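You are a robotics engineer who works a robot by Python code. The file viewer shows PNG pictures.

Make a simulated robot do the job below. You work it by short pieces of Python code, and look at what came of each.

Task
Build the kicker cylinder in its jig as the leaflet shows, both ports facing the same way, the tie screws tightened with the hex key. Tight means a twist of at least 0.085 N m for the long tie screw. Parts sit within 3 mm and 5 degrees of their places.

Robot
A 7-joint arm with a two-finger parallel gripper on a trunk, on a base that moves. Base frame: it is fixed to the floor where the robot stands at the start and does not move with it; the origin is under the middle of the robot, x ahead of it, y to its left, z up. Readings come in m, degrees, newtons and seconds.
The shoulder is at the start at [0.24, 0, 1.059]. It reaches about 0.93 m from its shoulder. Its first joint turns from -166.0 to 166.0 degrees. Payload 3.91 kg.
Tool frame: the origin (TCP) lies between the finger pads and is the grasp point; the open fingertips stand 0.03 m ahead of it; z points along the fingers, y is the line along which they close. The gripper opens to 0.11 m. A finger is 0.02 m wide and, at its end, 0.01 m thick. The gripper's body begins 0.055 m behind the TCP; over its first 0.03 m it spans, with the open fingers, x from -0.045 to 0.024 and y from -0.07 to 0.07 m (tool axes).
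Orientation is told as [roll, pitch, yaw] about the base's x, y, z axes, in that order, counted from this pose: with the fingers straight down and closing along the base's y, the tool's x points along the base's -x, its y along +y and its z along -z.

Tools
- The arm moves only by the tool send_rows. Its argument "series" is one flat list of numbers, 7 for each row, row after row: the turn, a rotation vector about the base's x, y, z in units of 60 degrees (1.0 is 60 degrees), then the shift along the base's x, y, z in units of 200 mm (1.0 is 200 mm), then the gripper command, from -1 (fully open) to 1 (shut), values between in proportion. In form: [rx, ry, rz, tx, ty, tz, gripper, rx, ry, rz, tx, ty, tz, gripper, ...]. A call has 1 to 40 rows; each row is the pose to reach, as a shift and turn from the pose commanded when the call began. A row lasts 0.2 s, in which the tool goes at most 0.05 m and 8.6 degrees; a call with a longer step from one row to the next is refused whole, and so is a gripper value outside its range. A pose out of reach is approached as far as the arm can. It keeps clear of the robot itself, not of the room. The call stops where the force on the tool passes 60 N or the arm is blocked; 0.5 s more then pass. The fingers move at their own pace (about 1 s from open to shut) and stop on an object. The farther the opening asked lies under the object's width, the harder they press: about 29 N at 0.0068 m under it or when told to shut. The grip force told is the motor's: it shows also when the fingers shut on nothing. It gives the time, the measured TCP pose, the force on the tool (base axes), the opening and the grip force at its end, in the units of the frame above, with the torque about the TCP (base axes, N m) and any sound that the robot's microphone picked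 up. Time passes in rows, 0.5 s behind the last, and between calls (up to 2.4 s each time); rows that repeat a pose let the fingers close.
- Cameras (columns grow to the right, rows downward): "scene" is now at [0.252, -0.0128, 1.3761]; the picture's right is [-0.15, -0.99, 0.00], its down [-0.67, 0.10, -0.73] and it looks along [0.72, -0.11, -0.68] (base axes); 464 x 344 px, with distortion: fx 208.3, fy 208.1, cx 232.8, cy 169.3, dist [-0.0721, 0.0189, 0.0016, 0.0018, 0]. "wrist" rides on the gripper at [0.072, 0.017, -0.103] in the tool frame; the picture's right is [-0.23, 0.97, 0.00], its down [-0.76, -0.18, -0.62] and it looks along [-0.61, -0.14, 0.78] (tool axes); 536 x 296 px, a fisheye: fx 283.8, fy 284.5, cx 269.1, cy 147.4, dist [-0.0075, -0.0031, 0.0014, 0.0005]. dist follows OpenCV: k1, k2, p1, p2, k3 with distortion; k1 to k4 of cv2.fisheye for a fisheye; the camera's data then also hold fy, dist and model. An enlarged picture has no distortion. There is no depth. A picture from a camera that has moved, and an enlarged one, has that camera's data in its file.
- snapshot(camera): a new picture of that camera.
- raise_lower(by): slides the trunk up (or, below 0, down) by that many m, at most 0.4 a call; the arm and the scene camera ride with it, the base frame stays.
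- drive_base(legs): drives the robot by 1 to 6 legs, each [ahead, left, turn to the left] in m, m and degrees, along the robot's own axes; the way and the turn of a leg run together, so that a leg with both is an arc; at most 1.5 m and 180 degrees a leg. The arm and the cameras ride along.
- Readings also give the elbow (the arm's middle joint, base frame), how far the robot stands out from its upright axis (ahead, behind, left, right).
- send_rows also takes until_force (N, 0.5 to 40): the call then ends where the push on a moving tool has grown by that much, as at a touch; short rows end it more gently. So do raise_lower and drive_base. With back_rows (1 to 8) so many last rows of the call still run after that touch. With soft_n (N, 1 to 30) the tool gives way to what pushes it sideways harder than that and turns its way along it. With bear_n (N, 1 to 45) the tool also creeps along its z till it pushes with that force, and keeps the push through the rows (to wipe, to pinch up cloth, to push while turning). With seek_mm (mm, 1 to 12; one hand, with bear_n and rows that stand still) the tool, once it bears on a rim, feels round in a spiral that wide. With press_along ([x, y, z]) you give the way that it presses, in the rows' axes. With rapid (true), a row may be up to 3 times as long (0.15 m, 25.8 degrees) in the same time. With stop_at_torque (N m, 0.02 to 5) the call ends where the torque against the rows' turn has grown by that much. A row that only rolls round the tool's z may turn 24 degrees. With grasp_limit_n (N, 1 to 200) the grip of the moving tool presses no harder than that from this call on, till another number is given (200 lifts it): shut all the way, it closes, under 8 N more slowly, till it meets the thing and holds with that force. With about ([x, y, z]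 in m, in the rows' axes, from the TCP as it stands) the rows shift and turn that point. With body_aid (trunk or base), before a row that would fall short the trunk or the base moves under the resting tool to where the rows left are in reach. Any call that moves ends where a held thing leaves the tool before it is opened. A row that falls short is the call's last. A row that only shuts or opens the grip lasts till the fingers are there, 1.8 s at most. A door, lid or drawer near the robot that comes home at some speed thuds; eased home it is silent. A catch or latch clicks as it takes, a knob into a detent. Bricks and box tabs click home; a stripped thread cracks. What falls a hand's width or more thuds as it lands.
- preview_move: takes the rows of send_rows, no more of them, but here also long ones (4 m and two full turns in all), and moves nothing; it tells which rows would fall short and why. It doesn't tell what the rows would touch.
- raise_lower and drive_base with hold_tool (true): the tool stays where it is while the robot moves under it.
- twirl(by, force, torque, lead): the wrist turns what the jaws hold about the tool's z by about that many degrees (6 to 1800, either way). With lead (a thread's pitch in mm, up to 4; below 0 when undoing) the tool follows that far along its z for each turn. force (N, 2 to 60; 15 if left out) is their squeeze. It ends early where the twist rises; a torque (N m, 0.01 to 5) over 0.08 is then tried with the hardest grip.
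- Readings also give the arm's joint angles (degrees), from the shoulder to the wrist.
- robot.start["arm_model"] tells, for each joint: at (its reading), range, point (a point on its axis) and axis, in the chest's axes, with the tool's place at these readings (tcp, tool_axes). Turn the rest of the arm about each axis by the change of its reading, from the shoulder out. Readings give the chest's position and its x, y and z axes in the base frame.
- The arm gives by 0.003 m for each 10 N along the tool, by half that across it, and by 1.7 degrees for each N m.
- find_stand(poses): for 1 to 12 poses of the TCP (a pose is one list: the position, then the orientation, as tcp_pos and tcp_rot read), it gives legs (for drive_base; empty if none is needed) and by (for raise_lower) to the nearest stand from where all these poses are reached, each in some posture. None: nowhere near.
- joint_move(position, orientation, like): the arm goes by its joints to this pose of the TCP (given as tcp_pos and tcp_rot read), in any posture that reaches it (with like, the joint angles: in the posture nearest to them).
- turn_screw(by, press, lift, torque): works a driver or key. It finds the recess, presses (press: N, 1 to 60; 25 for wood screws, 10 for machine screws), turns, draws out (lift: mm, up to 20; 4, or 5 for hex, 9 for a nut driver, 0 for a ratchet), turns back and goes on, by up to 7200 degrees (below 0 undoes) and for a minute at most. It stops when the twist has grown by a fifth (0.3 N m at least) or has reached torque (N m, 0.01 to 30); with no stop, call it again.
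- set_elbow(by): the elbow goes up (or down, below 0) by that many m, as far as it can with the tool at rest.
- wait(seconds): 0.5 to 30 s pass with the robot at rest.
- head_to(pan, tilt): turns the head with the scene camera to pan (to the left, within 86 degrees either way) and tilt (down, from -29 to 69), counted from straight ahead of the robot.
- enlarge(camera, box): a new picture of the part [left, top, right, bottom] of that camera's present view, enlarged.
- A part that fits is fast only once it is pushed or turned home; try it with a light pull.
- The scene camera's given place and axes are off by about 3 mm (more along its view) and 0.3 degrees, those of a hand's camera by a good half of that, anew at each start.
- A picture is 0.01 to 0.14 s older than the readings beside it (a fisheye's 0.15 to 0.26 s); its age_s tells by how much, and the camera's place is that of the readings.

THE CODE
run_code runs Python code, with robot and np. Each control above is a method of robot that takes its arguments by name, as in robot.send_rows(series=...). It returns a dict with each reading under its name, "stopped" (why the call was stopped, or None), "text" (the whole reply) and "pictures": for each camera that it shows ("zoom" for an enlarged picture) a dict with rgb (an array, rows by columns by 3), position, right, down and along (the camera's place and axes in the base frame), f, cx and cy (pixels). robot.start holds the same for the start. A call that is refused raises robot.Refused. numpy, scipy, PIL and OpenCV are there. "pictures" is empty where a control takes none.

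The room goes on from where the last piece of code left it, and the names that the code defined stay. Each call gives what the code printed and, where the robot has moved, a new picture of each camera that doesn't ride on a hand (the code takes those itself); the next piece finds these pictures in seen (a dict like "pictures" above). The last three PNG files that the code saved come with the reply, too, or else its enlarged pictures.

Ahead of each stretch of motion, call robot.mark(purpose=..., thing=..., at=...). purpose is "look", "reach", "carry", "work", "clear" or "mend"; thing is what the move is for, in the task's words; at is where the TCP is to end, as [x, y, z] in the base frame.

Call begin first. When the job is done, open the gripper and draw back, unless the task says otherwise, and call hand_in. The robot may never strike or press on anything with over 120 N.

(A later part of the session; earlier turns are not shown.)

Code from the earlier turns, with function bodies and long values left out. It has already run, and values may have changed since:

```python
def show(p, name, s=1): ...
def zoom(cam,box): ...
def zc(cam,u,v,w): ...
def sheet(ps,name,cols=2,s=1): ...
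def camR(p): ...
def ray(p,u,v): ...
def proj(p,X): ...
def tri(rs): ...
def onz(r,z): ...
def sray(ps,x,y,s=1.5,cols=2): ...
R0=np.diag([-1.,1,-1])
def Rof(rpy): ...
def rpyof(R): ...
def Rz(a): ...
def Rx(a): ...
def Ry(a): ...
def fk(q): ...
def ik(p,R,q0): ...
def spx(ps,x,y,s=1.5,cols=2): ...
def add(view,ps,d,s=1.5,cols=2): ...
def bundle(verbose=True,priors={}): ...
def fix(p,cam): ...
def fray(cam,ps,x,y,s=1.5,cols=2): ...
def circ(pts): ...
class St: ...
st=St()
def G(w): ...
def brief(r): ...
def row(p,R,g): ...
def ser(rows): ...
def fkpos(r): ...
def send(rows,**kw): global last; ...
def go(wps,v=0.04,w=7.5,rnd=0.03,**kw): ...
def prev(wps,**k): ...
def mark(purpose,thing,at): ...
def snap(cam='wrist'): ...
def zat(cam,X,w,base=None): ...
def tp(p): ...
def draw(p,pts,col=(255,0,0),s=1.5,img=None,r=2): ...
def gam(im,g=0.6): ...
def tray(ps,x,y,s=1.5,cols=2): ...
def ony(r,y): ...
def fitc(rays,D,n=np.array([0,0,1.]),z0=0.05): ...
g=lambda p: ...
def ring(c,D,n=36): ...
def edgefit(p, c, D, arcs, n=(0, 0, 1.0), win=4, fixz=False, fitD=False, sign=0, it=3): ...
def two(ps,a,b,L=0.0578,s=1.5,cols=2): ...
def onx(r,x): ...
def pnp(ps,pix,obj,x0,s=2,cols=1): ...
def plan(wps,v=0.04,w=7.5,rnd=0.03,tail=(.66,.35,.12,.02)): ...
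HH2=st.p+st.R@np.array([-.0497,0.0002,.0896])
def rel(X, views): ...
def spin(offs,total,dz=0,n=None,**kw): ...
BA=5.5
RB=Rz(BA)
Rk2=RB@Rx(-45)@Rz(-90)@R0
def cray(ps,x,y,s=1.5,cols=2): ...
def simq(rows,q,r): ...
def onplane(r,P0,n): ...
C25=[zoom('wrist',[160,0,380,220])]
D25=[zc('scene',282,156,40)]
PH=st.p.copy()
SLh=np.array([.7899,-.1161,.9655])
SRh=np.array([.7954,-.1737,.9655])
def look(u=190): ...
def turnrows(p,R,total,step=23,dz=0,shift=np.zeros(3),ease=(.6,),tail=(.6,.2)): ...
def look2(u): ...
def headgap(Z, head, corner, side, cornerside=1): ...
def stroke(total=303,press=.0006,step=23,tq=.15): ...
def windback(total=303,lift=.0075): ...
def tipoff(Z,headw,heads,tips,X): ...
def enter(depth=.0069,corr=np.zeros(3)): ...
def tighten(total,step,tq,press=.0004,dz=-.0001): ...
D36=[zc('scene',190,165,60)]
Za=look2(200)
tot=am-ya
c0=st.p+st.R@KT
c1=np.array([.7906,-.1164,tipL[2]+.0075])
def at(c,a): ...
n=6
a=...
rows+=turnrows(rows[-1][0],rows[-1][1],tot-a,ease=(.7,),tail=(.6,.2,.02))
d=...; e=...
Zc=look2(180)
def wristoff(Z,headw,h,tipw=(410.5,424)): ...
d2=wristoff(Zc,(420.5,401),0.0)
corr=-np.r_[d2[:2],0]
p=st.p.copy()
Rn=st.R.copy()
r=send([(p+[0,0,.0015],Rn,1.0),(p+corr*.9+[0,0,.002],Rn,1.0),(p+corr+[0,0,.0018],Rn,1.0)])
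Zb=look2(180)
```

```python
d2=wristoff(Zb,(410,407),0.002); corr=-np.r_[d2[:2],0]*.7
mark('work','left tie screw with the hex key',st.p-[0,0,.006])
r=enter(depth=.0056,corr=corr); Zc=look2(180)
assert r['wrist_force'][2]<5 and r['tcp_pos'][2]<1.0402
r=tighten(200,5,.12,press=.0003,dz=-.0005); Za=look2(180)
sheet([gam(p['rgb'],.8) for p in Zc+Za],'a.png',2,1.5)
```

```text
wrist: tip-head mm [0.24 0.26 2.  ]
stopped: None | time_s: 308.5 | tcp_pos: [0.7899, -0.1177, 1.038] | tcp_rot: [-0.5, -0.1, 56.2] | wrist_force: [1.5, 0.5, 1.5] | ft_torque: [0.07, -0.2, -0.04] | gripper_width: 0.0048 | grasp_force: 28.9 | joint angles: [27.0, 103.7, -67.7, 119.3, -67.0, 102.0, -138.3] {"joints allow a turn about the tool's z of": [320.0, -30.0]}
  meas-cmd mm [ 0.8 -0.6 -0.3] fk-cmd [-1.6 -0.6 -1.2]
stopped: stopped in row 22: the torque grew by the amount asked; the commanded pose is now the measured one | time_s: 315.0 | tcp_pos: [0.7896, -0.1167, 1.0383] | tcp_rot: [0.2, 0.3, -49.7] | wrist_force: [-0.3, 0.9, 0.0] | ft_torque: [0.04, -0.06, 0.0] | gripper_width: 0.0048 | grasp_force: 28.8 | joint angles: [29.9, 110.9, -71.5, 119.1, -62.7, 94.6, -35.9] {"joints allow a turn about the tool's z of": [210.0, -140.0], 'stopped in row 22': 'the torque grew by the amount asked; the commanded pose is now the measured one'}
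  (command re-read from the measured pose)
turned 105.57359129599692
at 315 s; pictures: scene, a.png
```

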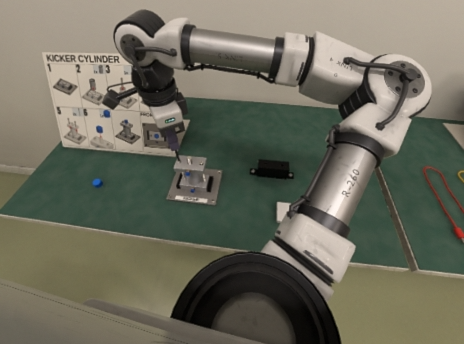

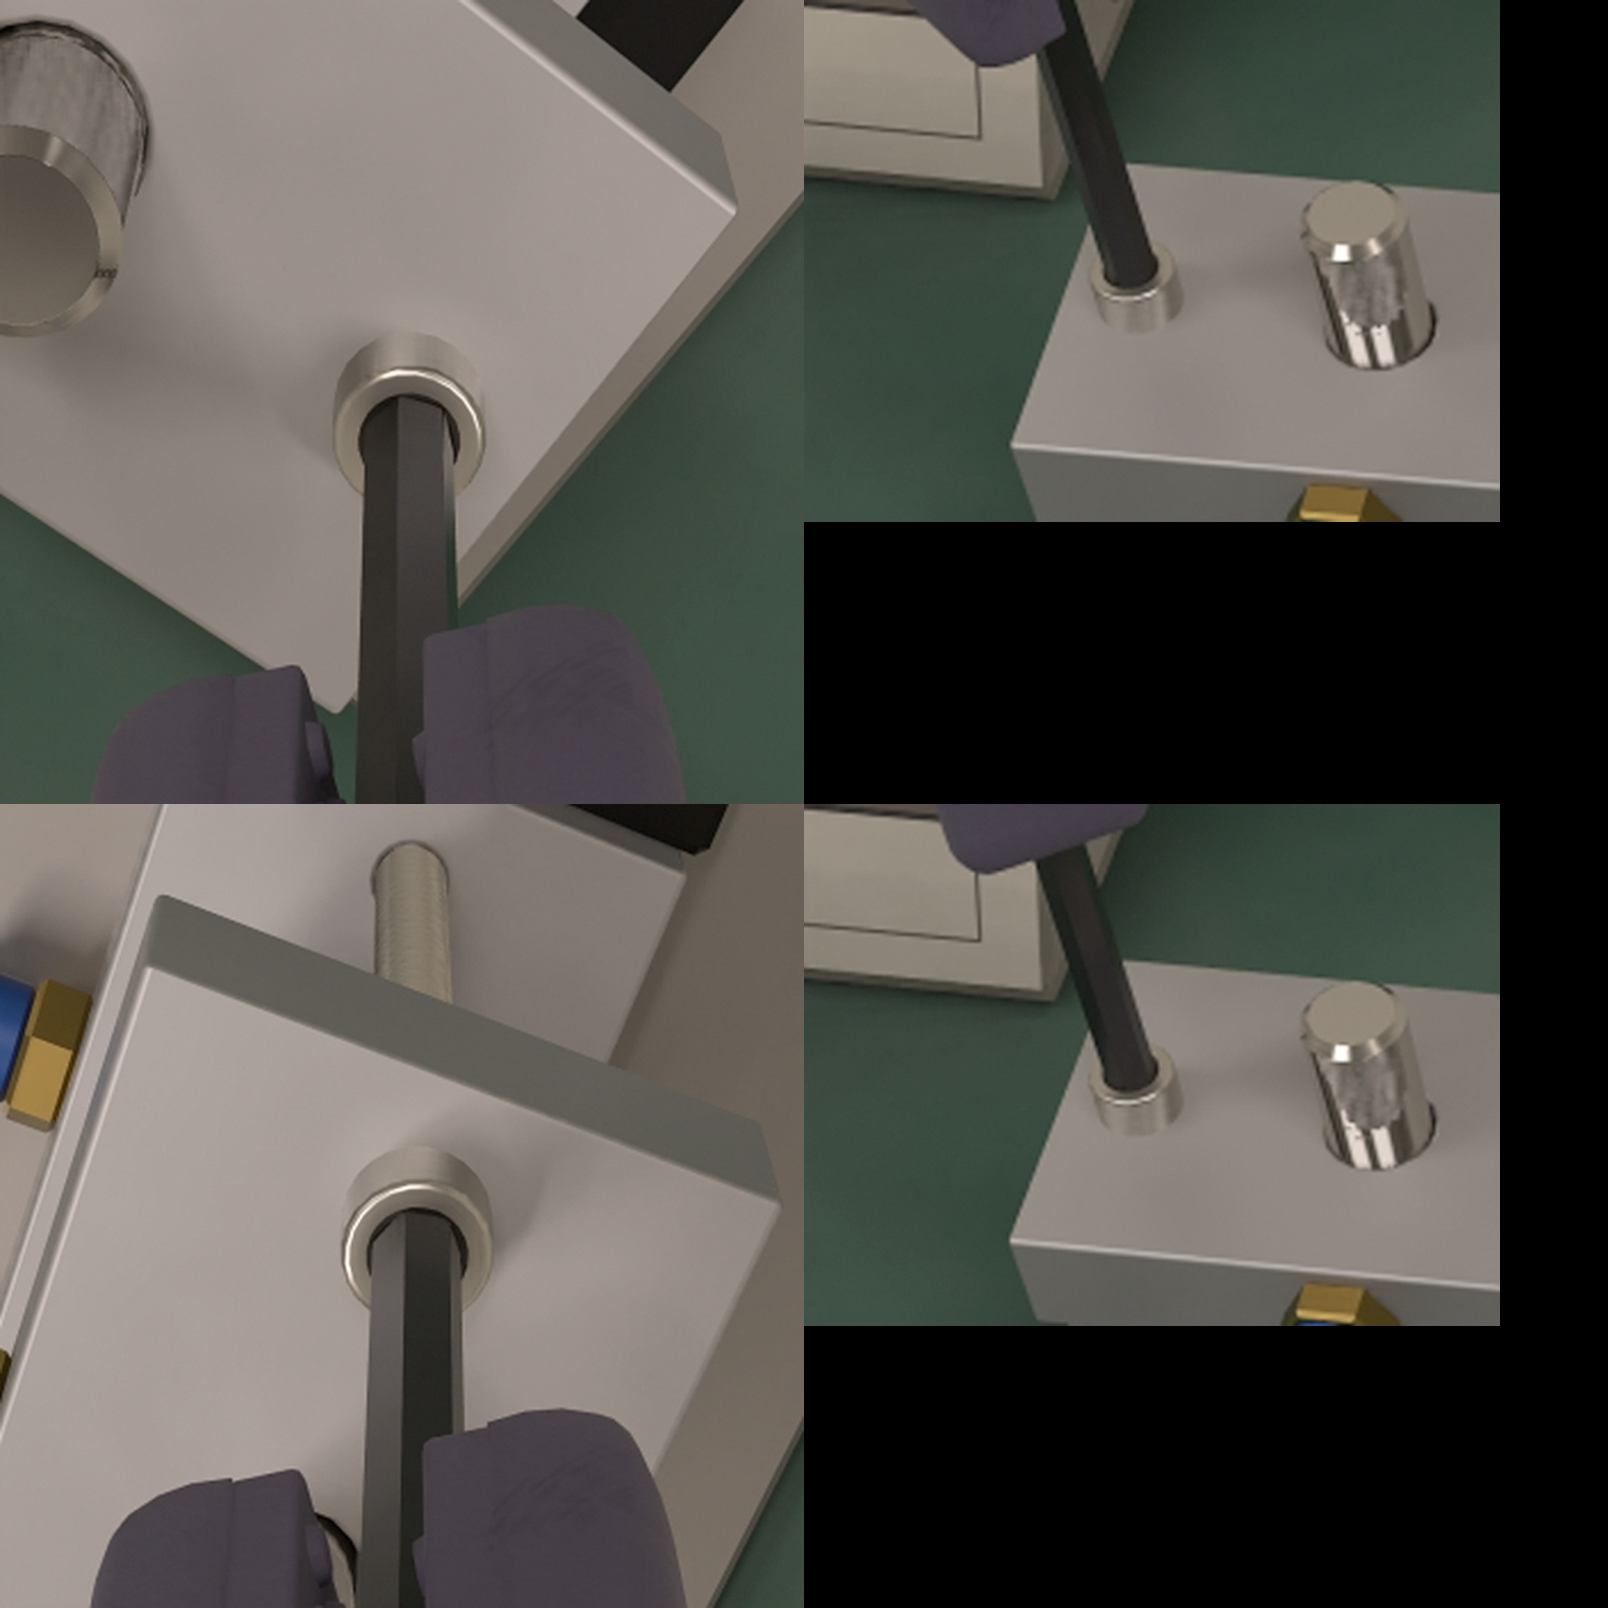

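```python
r=tighten(30,1,.16,press=0,dz=0); Za=look2(180)
D39=[zc('scene',190,165,60)]; sheet([gam(D36[0]['rgb'],.8),gam(D39[0]['rgb'],.8)],'b.png',2,2)
```

```text
stopped: stopped in row 14: the torque grew by the amount asked; the commanded pose is now the measured one | time_s: 320.2 | tcp_pos: [0.7898, -0.1165, 1.0383] | tcp_rot: [0.1, 0.2, -62.8] | wrist_force: [0.8, -0.5, -0.3] | ft_torque: [-0.01, 0.01, 0.11] | gripper_width: 0.0048 | grasp_force: 29.2 | joint angles: [29.5, 109.9, -71.0, 119.1, -63.4, 95.6, -22.4] {"joints allow a turn about the tool's z of": [200.0, -150.0], 'stopped in row 14': 'the torque grew by the amount asked; the commanded pose is now the measured one'}
  (command re-read from the measured pose)
turned 13.099999999999994
at 320 s; pictures: scene, a.png, b.png
```

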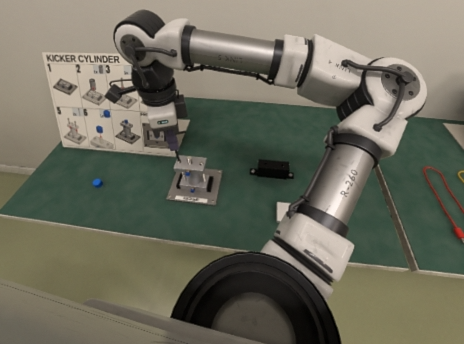

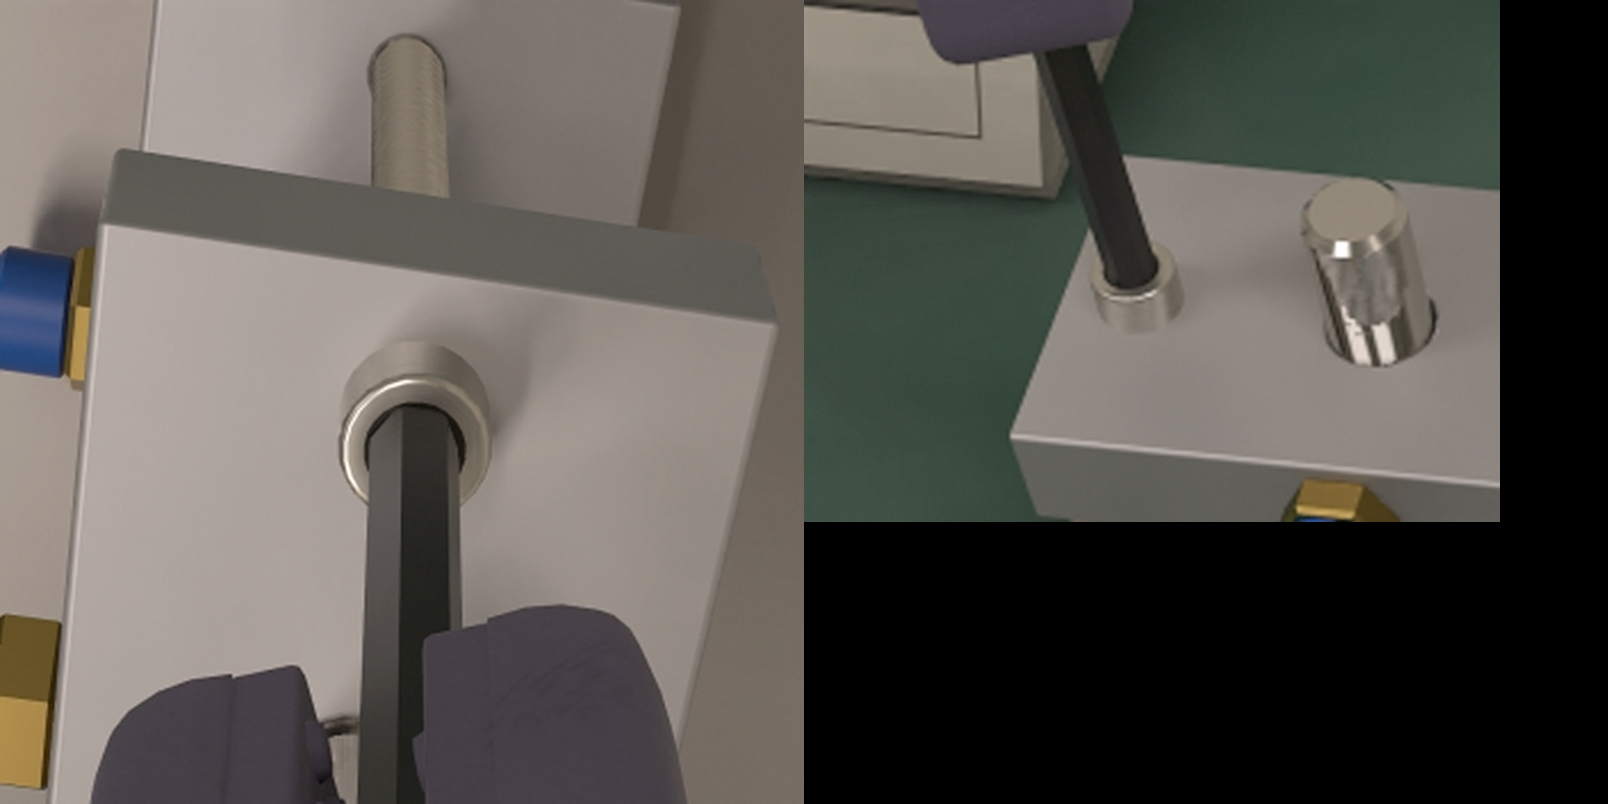

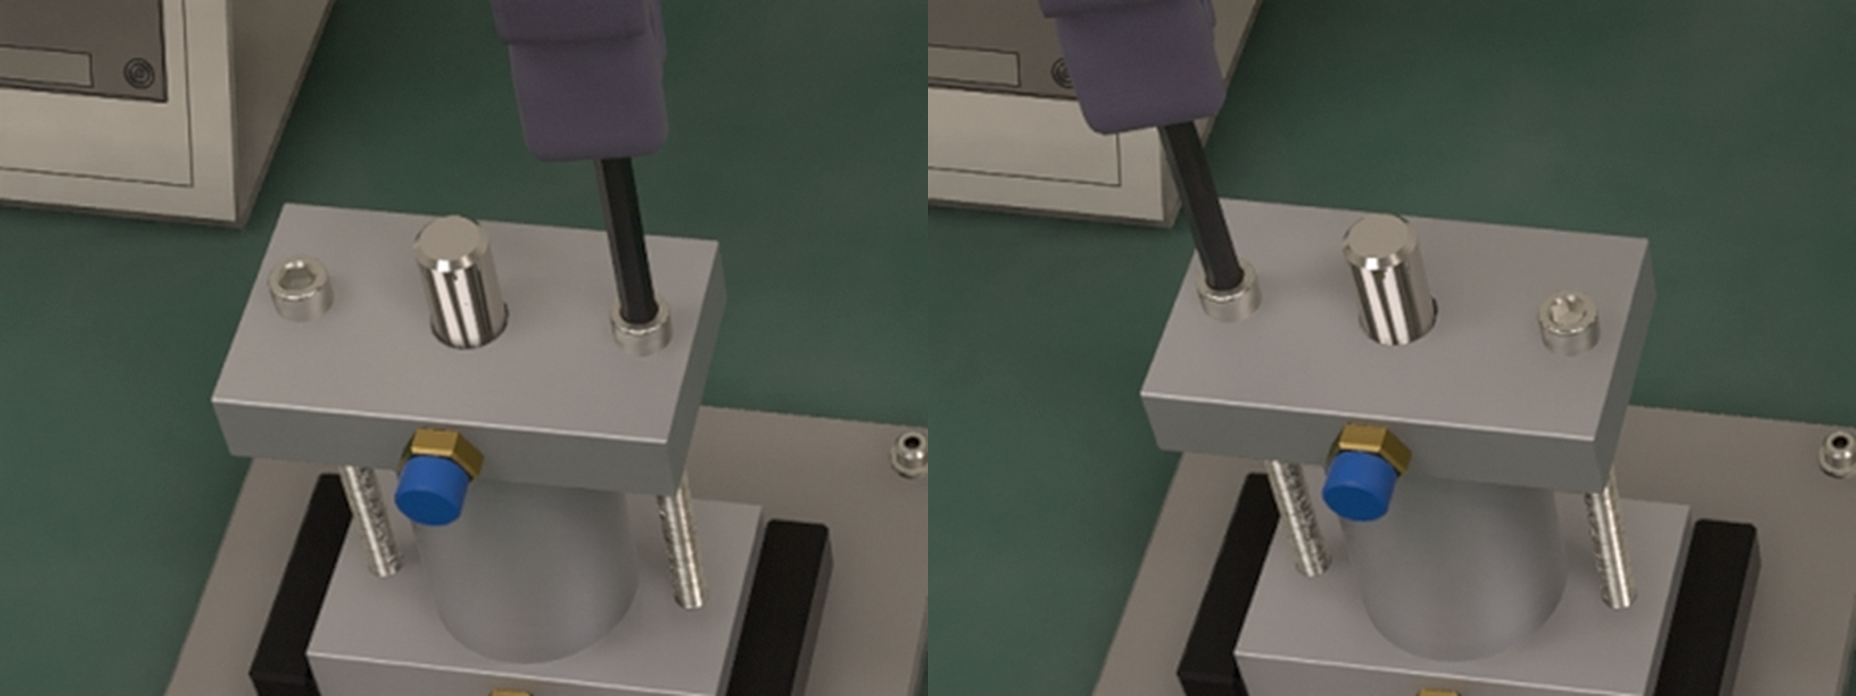

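```python
KT=np.array([-.0016,.0004,.082])
ya=rpyof(st.R)[2]; tot=14-ya; print(tot)
c0=st.p+st.R@KT; c1=c0+RB@[0,-.0576,.0075]; Rn=st.R.copy(); print(c0,c1)
rows=[at(c0,2.5),at(c0+[0,0,.005],3),at(c0+[0,0,.015],4),at(c0+[0,0,.027],12)]
n=7
for k in range(1,n+1):
    s=k/n; e=s*s*(3-2*s); c=c0+(c1-c0)*e; c[2]=c0[2]+(.032 if k<n else .028); rows.append(at(c,12+(tot-19)*s))
rows+=[at(c1+[0,0,.011],tot-1)]+[at(c1+[0,0,dz],tot) for dz in(.004,.001,.0002,0)]
mark('carry','hex key',rows[-1][0])
r=send(rows); Zb=look2(200)
```

```text
76.79999999999998
[ 0.7895 -0.1168  0.9557] [ 0.795  -0.1741  0.9632]
stopped: None | time_s: 323.6 | tcp_pos: [0.7946, -0.1745, 1.0464] | tcp_rot: [0.2, 0.1, 13.8] | wrist_force: [0.1, 0.8, 0.4] | ft_torque: [0.01, 0.03, 0.01] | gripper_width: 0.0048 | grasp_force: 29.2 | joint angles: [38.8, 107.1, -66.4, 122.9, -62.5, 99.2, -103.4] {"joints allow a turn about the tool's z of": [280.0, -70.0]}
  meas-cmd mm [0.4 0.1 1.2] fk-cmd [-1.4 -0.1 -0.4]
at 324 s; pictures: scene, a.png
```

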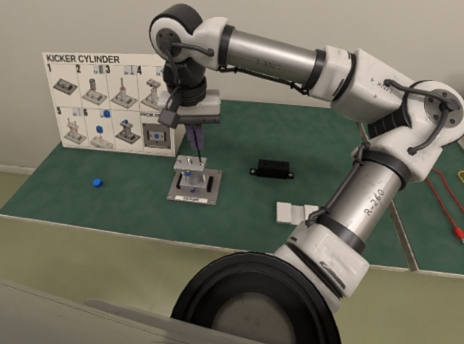

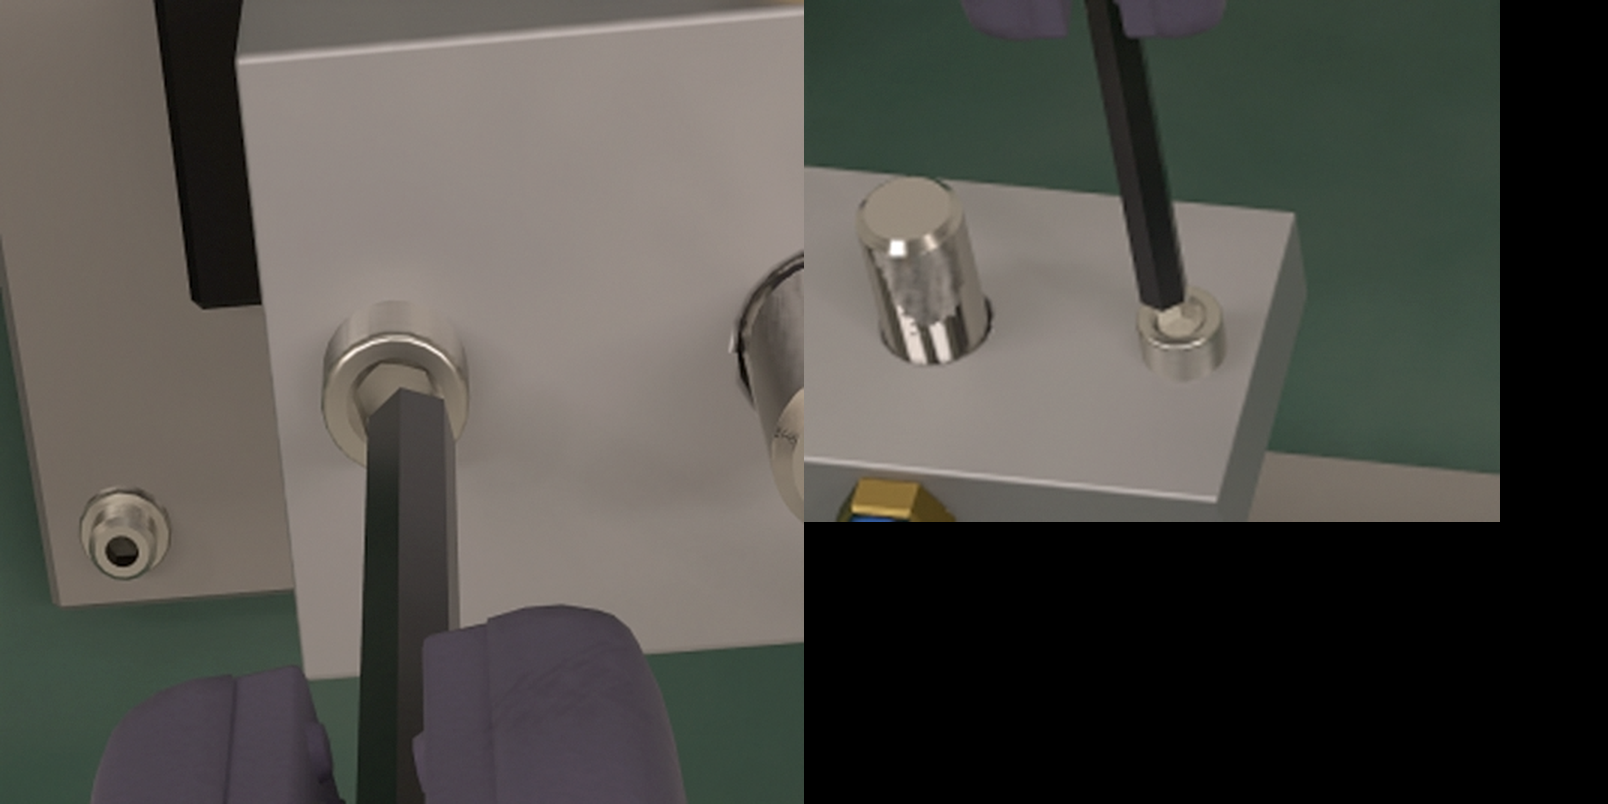

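```python
d,e=rel(SRh,[(cray([Zb[0]],395,406,cols=1),cray([Zb[0]],411.5,429,cols=1)),(fray('s',[Zb[1]],375,317,cols=1),fray('s',[Zb[1]],359,293,cols=1))]); print(d,e)
corr=-np.r_[d[:2],0]*.85; assert np.linalg.norm(corr)<.0018
c=st.p+st.R@KT+corr; Rn=st.R.copy(); dep=d[2]+.0035
rows=[at(c-[0,0,dep*f],3.5) for f in(.1,.3,.55,.8,1)]
r=send(rows,until_force=5); Zc=look2(200)
if r['stopped']: st.p=np.r_[rows[-1][0][:2],r['tcp_pos'][2]]
assert r['wrist_force'][2]<5 and r['tcp_pos'][2]<1.0402
r=tighten(40,1,.16,press=.0002,dz=0); Za=look2(200)
sheet([gam(p['rgb'],.8) for p in Zc+Za],'a.png',2,1.5)
```

```text
[-0.0004  0.0011  0.0045] [0.11, 0.11]
stopped: None | time_s: 324.9 | tcp_pos: [0.7951, -0.1751, 1.0381] | tcp_rot: [0.2, 0.0, 17.5] | wrist_force: [0.6, 0.0, 0.0] | ft_torque: [0.03, -0.05, 0.02] | gripper_width: 0.0048 | grasp_force: 28.8 | joint angles: [38.8, 105.7, -66.8, 123.7, -63.7, 99.3, -106.7] {"joints allow a turn about the tool's z of": [290.0, -70.0]}
  meas-cmd mm [0.5 0.5 0.9] fk-cmd [-1.6 -0.4 -0.4]
stopped: stopped in row 8: the torque grew by the amount asked; the commanded pose is now the measured one | time_s: 327.0 | tcp_pos: [0.7954, -0.1746, 1.0381] | tcp_rot: [-0.1, 0.4, 10.8] | wrist_force: [0.2, 0.9, 0.1] | ft_torque: [0.02, 0.01, 0.08] | gripper_width: 0.0048 | grasp_force: 29.3 | joint angles: [39.0, 106.9, -67.5, 123.4, -63.0, 98.5, -100.6] {"joints allow a turn about the tool's z of": [280.0, -70.0], 'stopped in row 8': 'the torque grew by the amount asked; the commanded pose is now the measured one'}
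  (command re-read from the measured pose)
turned 6.699999999999992
at 327 s; pictures: scene, a.png
```

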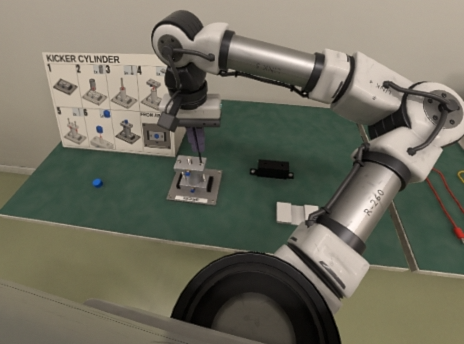

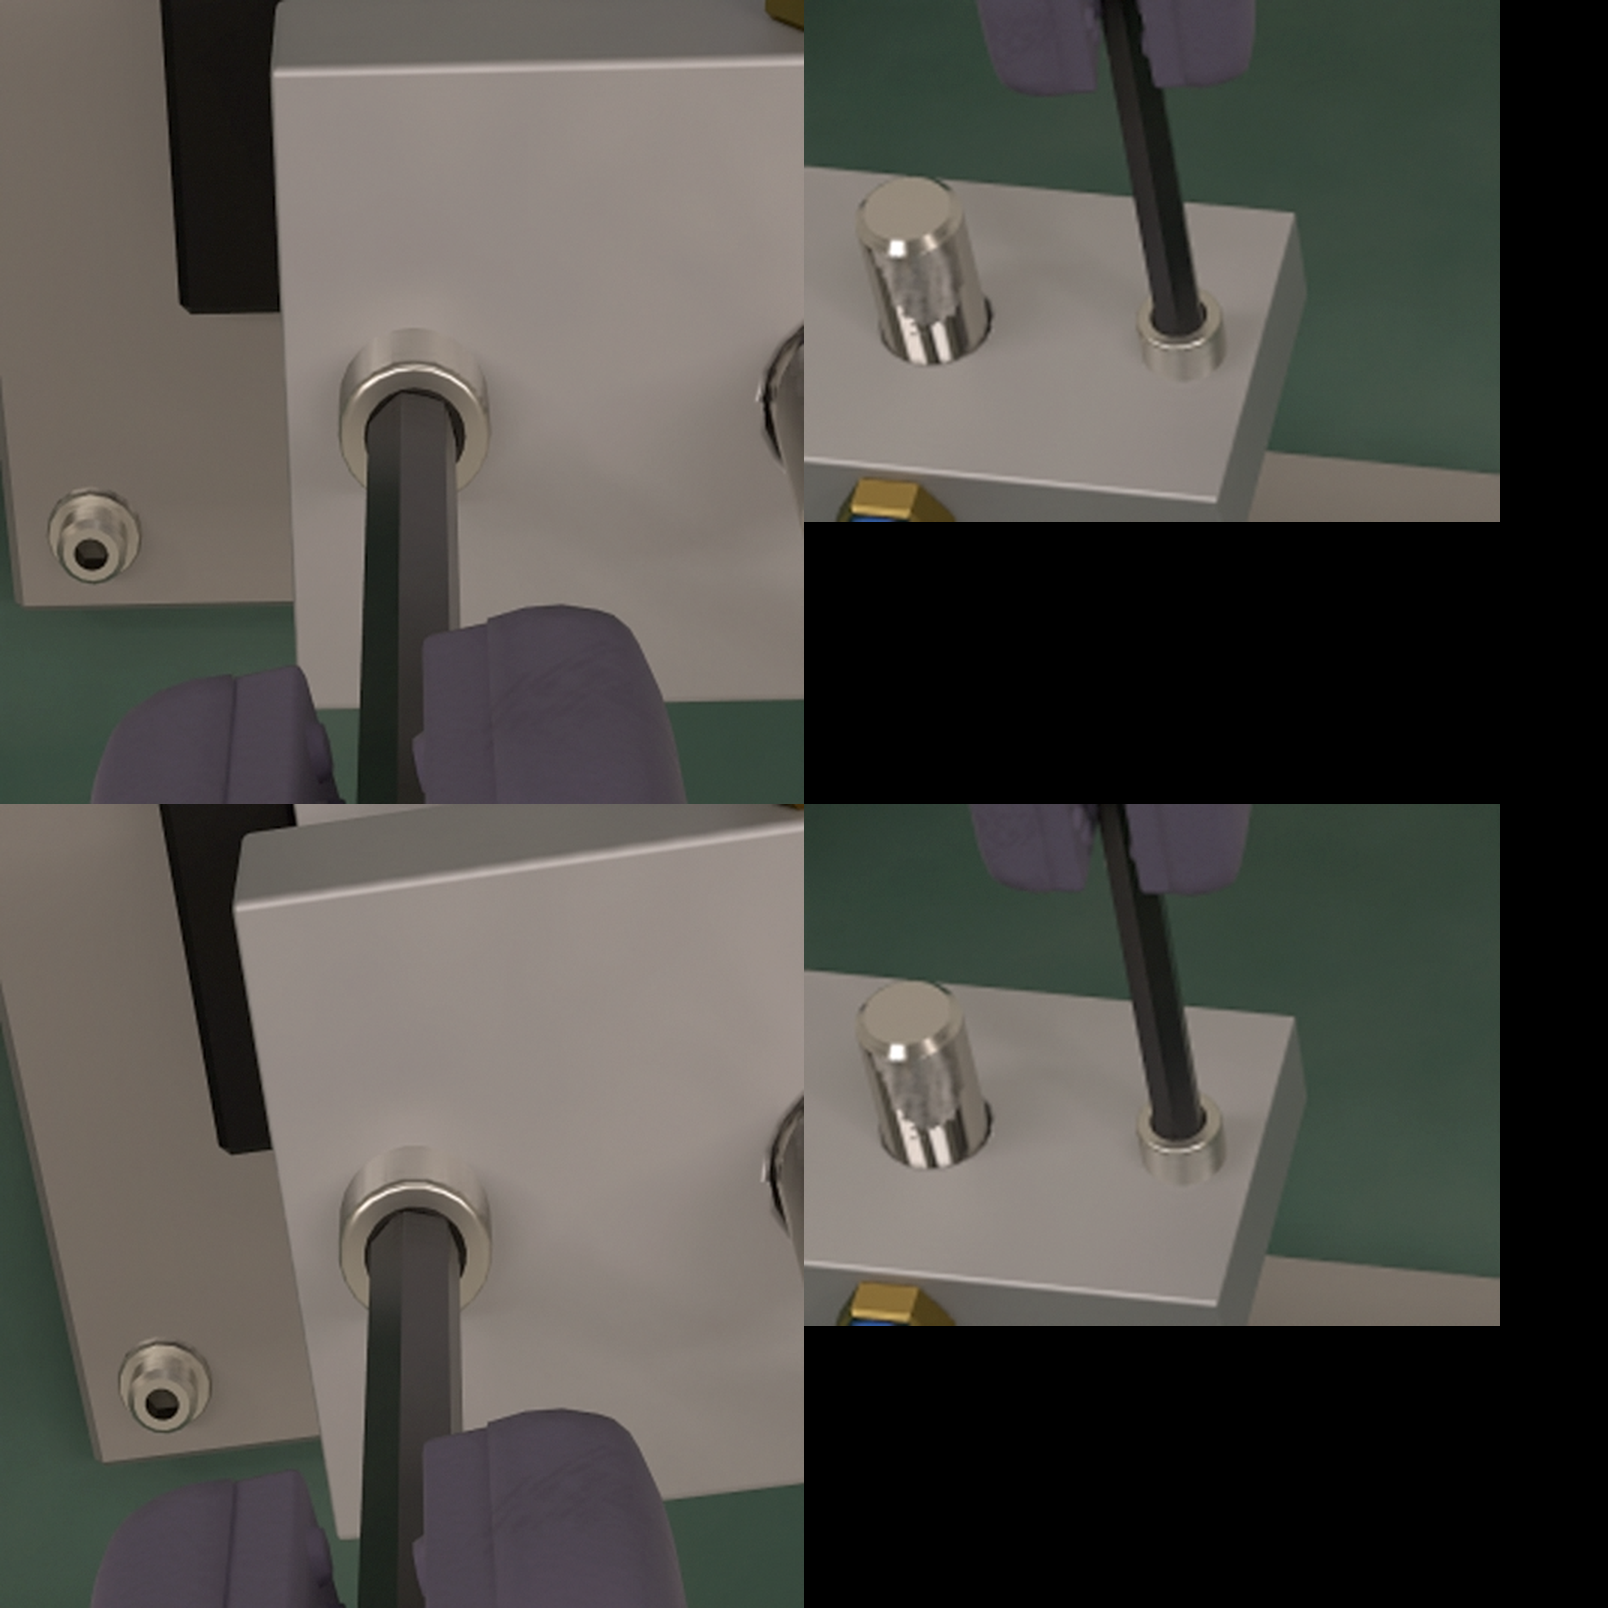

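```python
c0=st.p+st.R@KT; Rn=st.R.copy()
mark('carry','hex key',[.8855,-.3822,.938])
Hh=np.array([.8855,-.3822,.897])
Rh=Rz(BA-rpyof(Rn)[2])@Rn
pre=[at(c0,3),at(c0+[0,0,.005],4)]
keep=(st.p.copy(),st.R.copy()); st.p,st.R=pre[-1][0],pre[-1][1]
ph=Hh+[0,0,.008]-Rh@KT
rows=pre+plan([(st.p+[0,0,.03],),([ph[0],ph[1],1.04],Rh),(ph,Rh)],v=.035,rnd=.025,tail=(.66,.35,.12,.02,.005))
st.p,st.R=keep
r=send(rows)
Zb=[zoom('wrist',[235,31,305,101]),zc('scene',282,158,30)]; sheet([gam(p['rgb'],.55) for p in Zb],'a.png',2,1.5)
```

```text
stopped: None | time_s: 330.3 | tcp_pos: [0.8863, -0.3829, 0.9879] | tcp_rot: [-0.1, 0.5, 5.8] | wrist_force: [-0.1, 0.0, -0.1] | ft_torque: [-0.02, -0.03, 0.0] | gripper_width: 0.0048 | grasp_force: 28.7 | joint angles: [67.4, 103.4, -76.5, 117.9, -71.5, 95.7, -132.4] {"joints allow a turn about the tool's z of": [120.0, -40.0]}
  meas-cmd mm [ 1.7 -0.4  0.9] fk-cmd [-0.6 -0.5 -0.1]
at 330 s; pictures: scene, a.png
```

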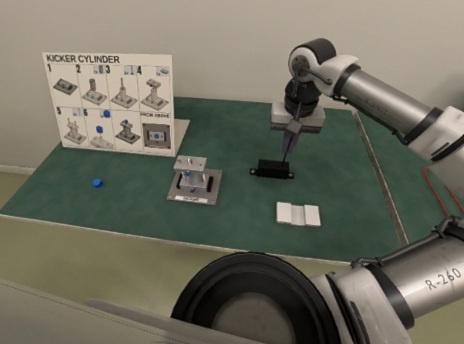

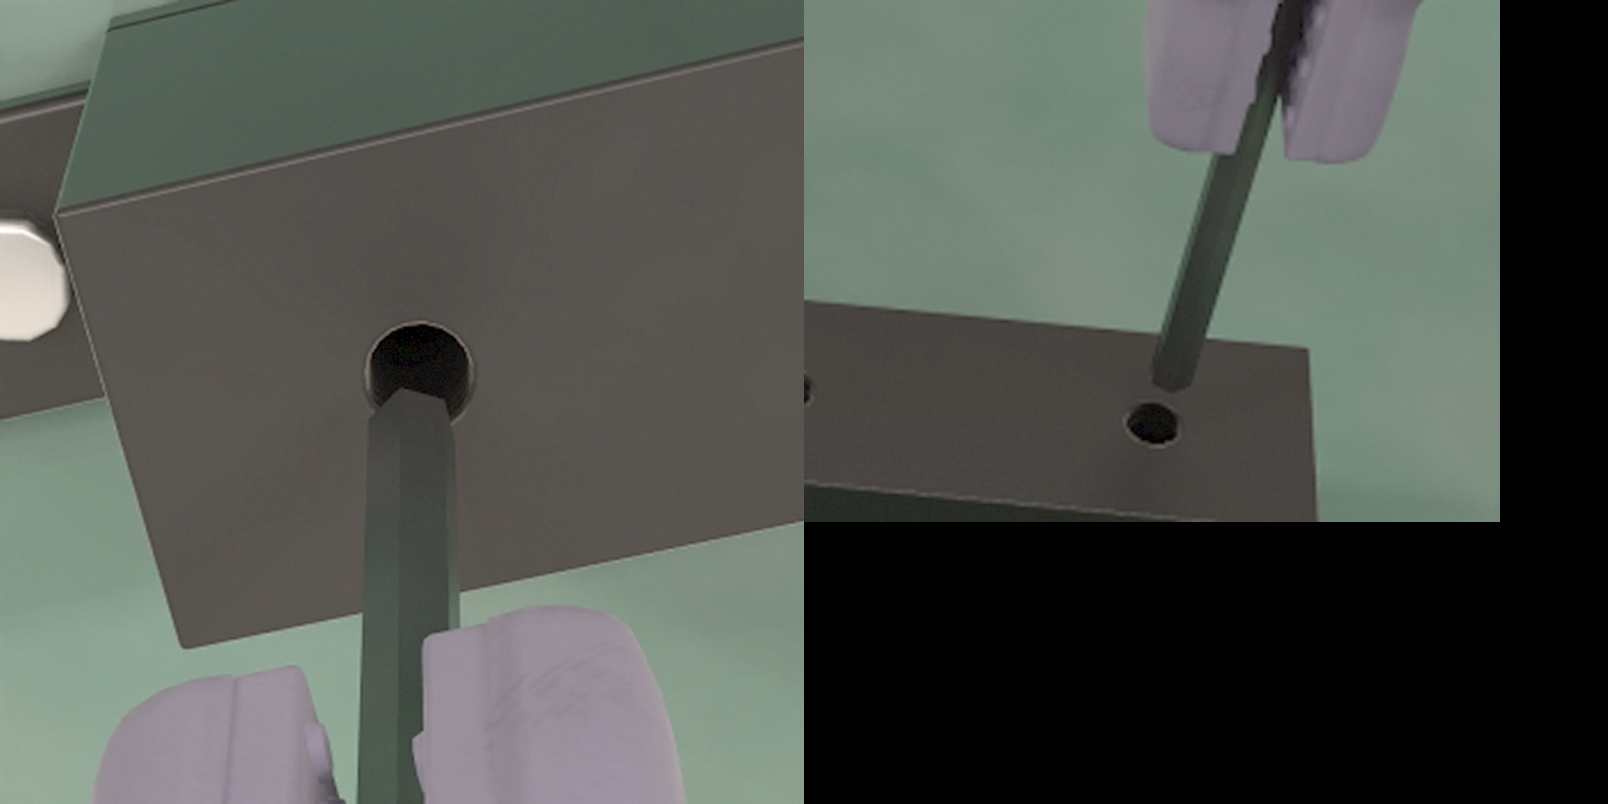

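```python
d2=wristoff(Zb,(419,376),0.0088,tipw=(412,430)); pt=st.p-np.r_[d2[:2],0]; Rn=st.R.copy()
assert np.linalg.norm(d2[:2])<.0015
r=send([(pt-[0,0,d],Rn,1.0) for d in [.003,.006,.008,.010,.013,.017,.022,.027,.032,.037,.042,.046,.049,.0505]],until_force=4)
assert r['tcp_pos'][2]<.942
p0=st.p.copy()
mark('clear','hex key',p0+[0,0,.05])
send([(p0,Rn,G(.012)),(p0,Rn,G(.022))])
PH2=PH+[0,0,0.0]
wp=[(p0+[0,0,.06],Rn),(PH2+RB@[0,.03,.07],Rz(25)@RB@Rx(-30)@Rz(-90)@R0),(PH2+RB@[0,.036,.016],Rk2),(PH2+RB@[0,.028,.008],Rk2)]
prev(wp,rnd=.015)
mark('reach','hex key',PH2)
r=go(wp,rnd=.015); print(r['elbow'])
Z41=[zoom('wrist',[160,0,380,220]),zc('scene',280,156,40)]; sheet([gam(p['rgb'],.7) for p in Z41],'a.png',2,1.5)
```

```text
wrist: tip-head mm [ 0.15 -0.51  8.8 ]
stopped: None | time_s: 333.4 | tcp_pos: [0.8872, -0.3809, 0.938] | tcp_rot: [-0.1, 0.5, 5.8] | wrist_force: [-0.5, -0.8, 0.2] | ft_torque: [0.0, 0.07, 0.0] | gripper_width: 0.0048 | grasp_force: 28.6 | joint angles: [67.3, 100.0, -82.1, 120.5, -77.1, 92.1, -131.3] {"joints allow a turn about the tool's z of": [190.0, -40.0]}
  meas-cmd mm [2.7 1.1 1.5] fk-cmd [-0.6  0.3  0.1]
stopped: None | time_s: 335.0 | tcp_pos: [0.887, -0.3814, 0.9379] | tcp_rot: [-0.1, 0.5, 5.8] | wrist_force: [-0.6, -0.6, -0.7] | ft_torque: [-0.03, 0.01, 0.0] | gripper_width: 0.0215 | grasp_force: 0.0 | joint angles: [67.4, 100.0, -82.1, 120.5, -77.1, 92.1, -131.4] {'mean force': [0.18, 0.0, 0.05], "joints allow a turn about the tool's z of": [190.0, -40.0]}
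  meas-cmd mm [2.5 0.6 1.4] fk-cmd [-0.7 -0.3  0.1]
19 every row is in reach
stopped: None | time_s: 339.3 | tcp_pos: [0.8828, -0.3353, 0.934] | tcp_rot: [-0.3, -45.1, -83.9] | wrist_force: [0.2, 0.2, -0.8] | ft_torque: [0.0, 0.0, 0.0] | gripper_width: 0.0215 | grasp_force: 0.0 | joint angles: [36.9, 117.3, -103.4, 120.6, -85.4, 108.8, -18.4] {"joints allow a turn about the tool's z of": [190.0, -150.0]}
  meas-cmd mm [ 1.  -0.6  1.6] fk-cmd [-0.9 -0.4 -0.2]
[0.7619, -0.5078, 1.2164]
at 339 s; pictures: scene, a.png
```

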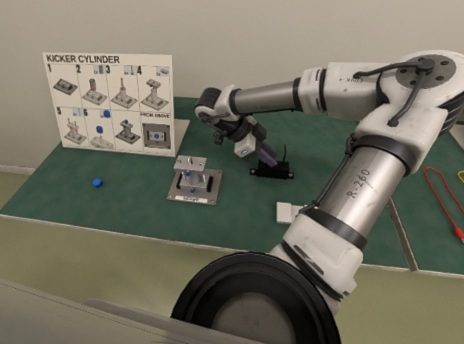

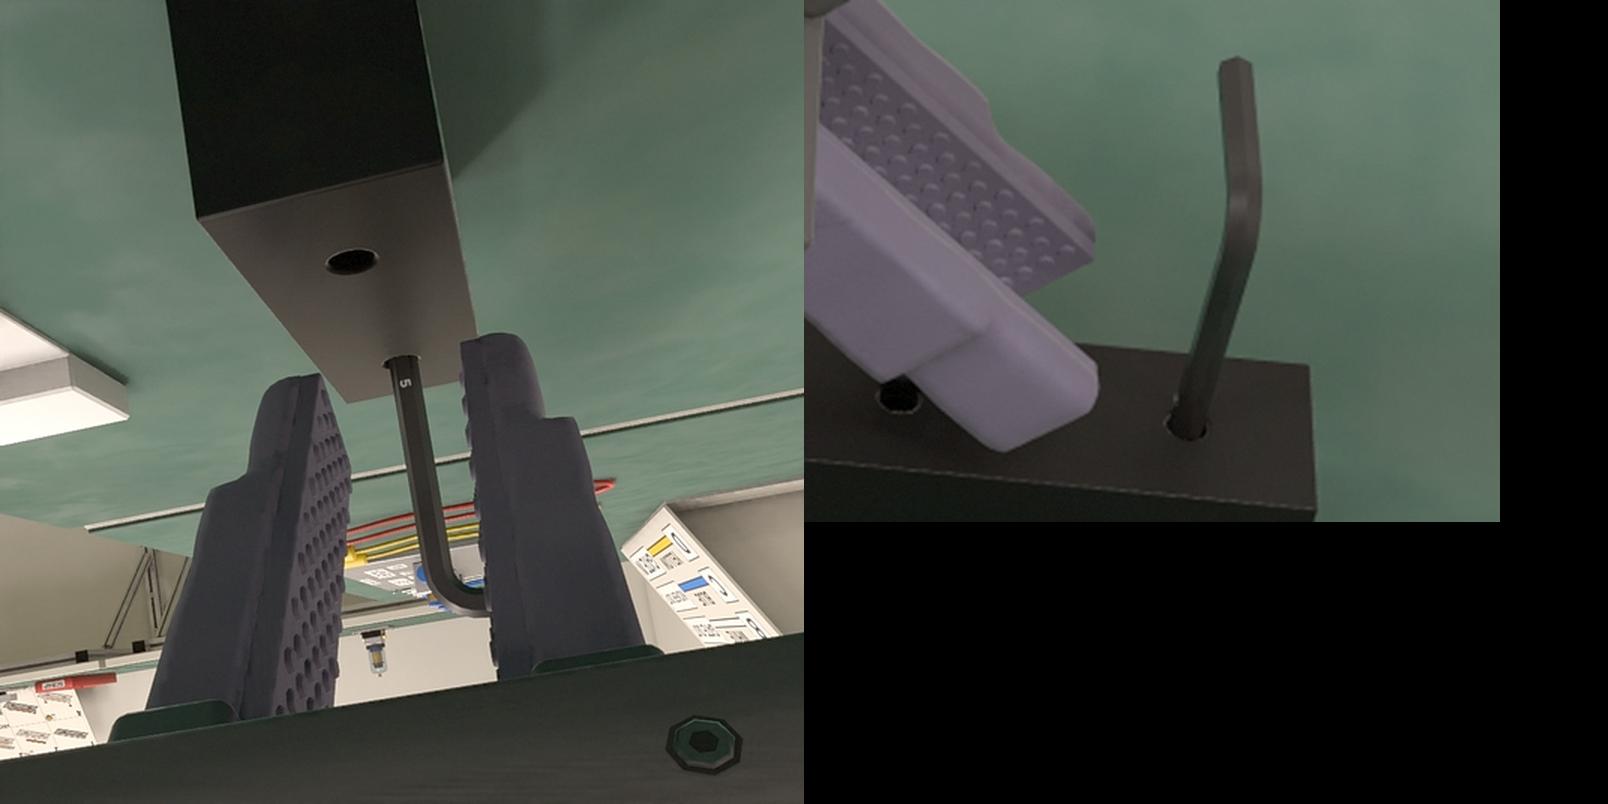

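```python
kk=onplane(cray([Z41[0]],409,410,cols=1),HH2,RB[:,1]); off=(kk-st.p)@st.R[:,1]; print(kk,off)
assert abs(off)<.003
pg=PH2+RB[:,0]*(off-.0003)
rows=plan([(pg,Rk2,G(.016))],v=.012,tail=(.6,.25))+[(pg,Rk2,G(.012)),(pg,Rk2,G(.008)),(pg,Rk2,1.0)]
r=send(rows)
Z42=[zoom('wrist',[160,0,380,220]),zc('scene',282,156,40)]; sheet([gam(p['rgb'],.7) for p in Z42+C25+D25],'a.png',2,1.5)
```

```text
[ 0.8845 -0.3826  0.9052] -0.0018421367031039783
stopped: None | time_s: 341.7 | tcp_pos: [0.8844, -0.363, 0.9246] | tcp_rot: [-0.2, -45.1, -84.0] | wrist_force: [0.8, 0.7, 0.6] | ft_torque: [0.0, -0.02, 0.01] | gripper_width: 0.0047 | grasp_force: 28.7 | joint angles: [41.0, 117.4, -104.3, 122.4, -88.2, 107.0, -20.3] {'mean force': [0.57, 0.1, -0.01], "joints allow a turn about the tool's z of": [190.0, -150.0]}
  meas-cmd mm [ 2.1 -0.2  0.2] fk-cmd [-0.7 -0.8 -0.1]
at 342 s; pictures: scene, a.png
```

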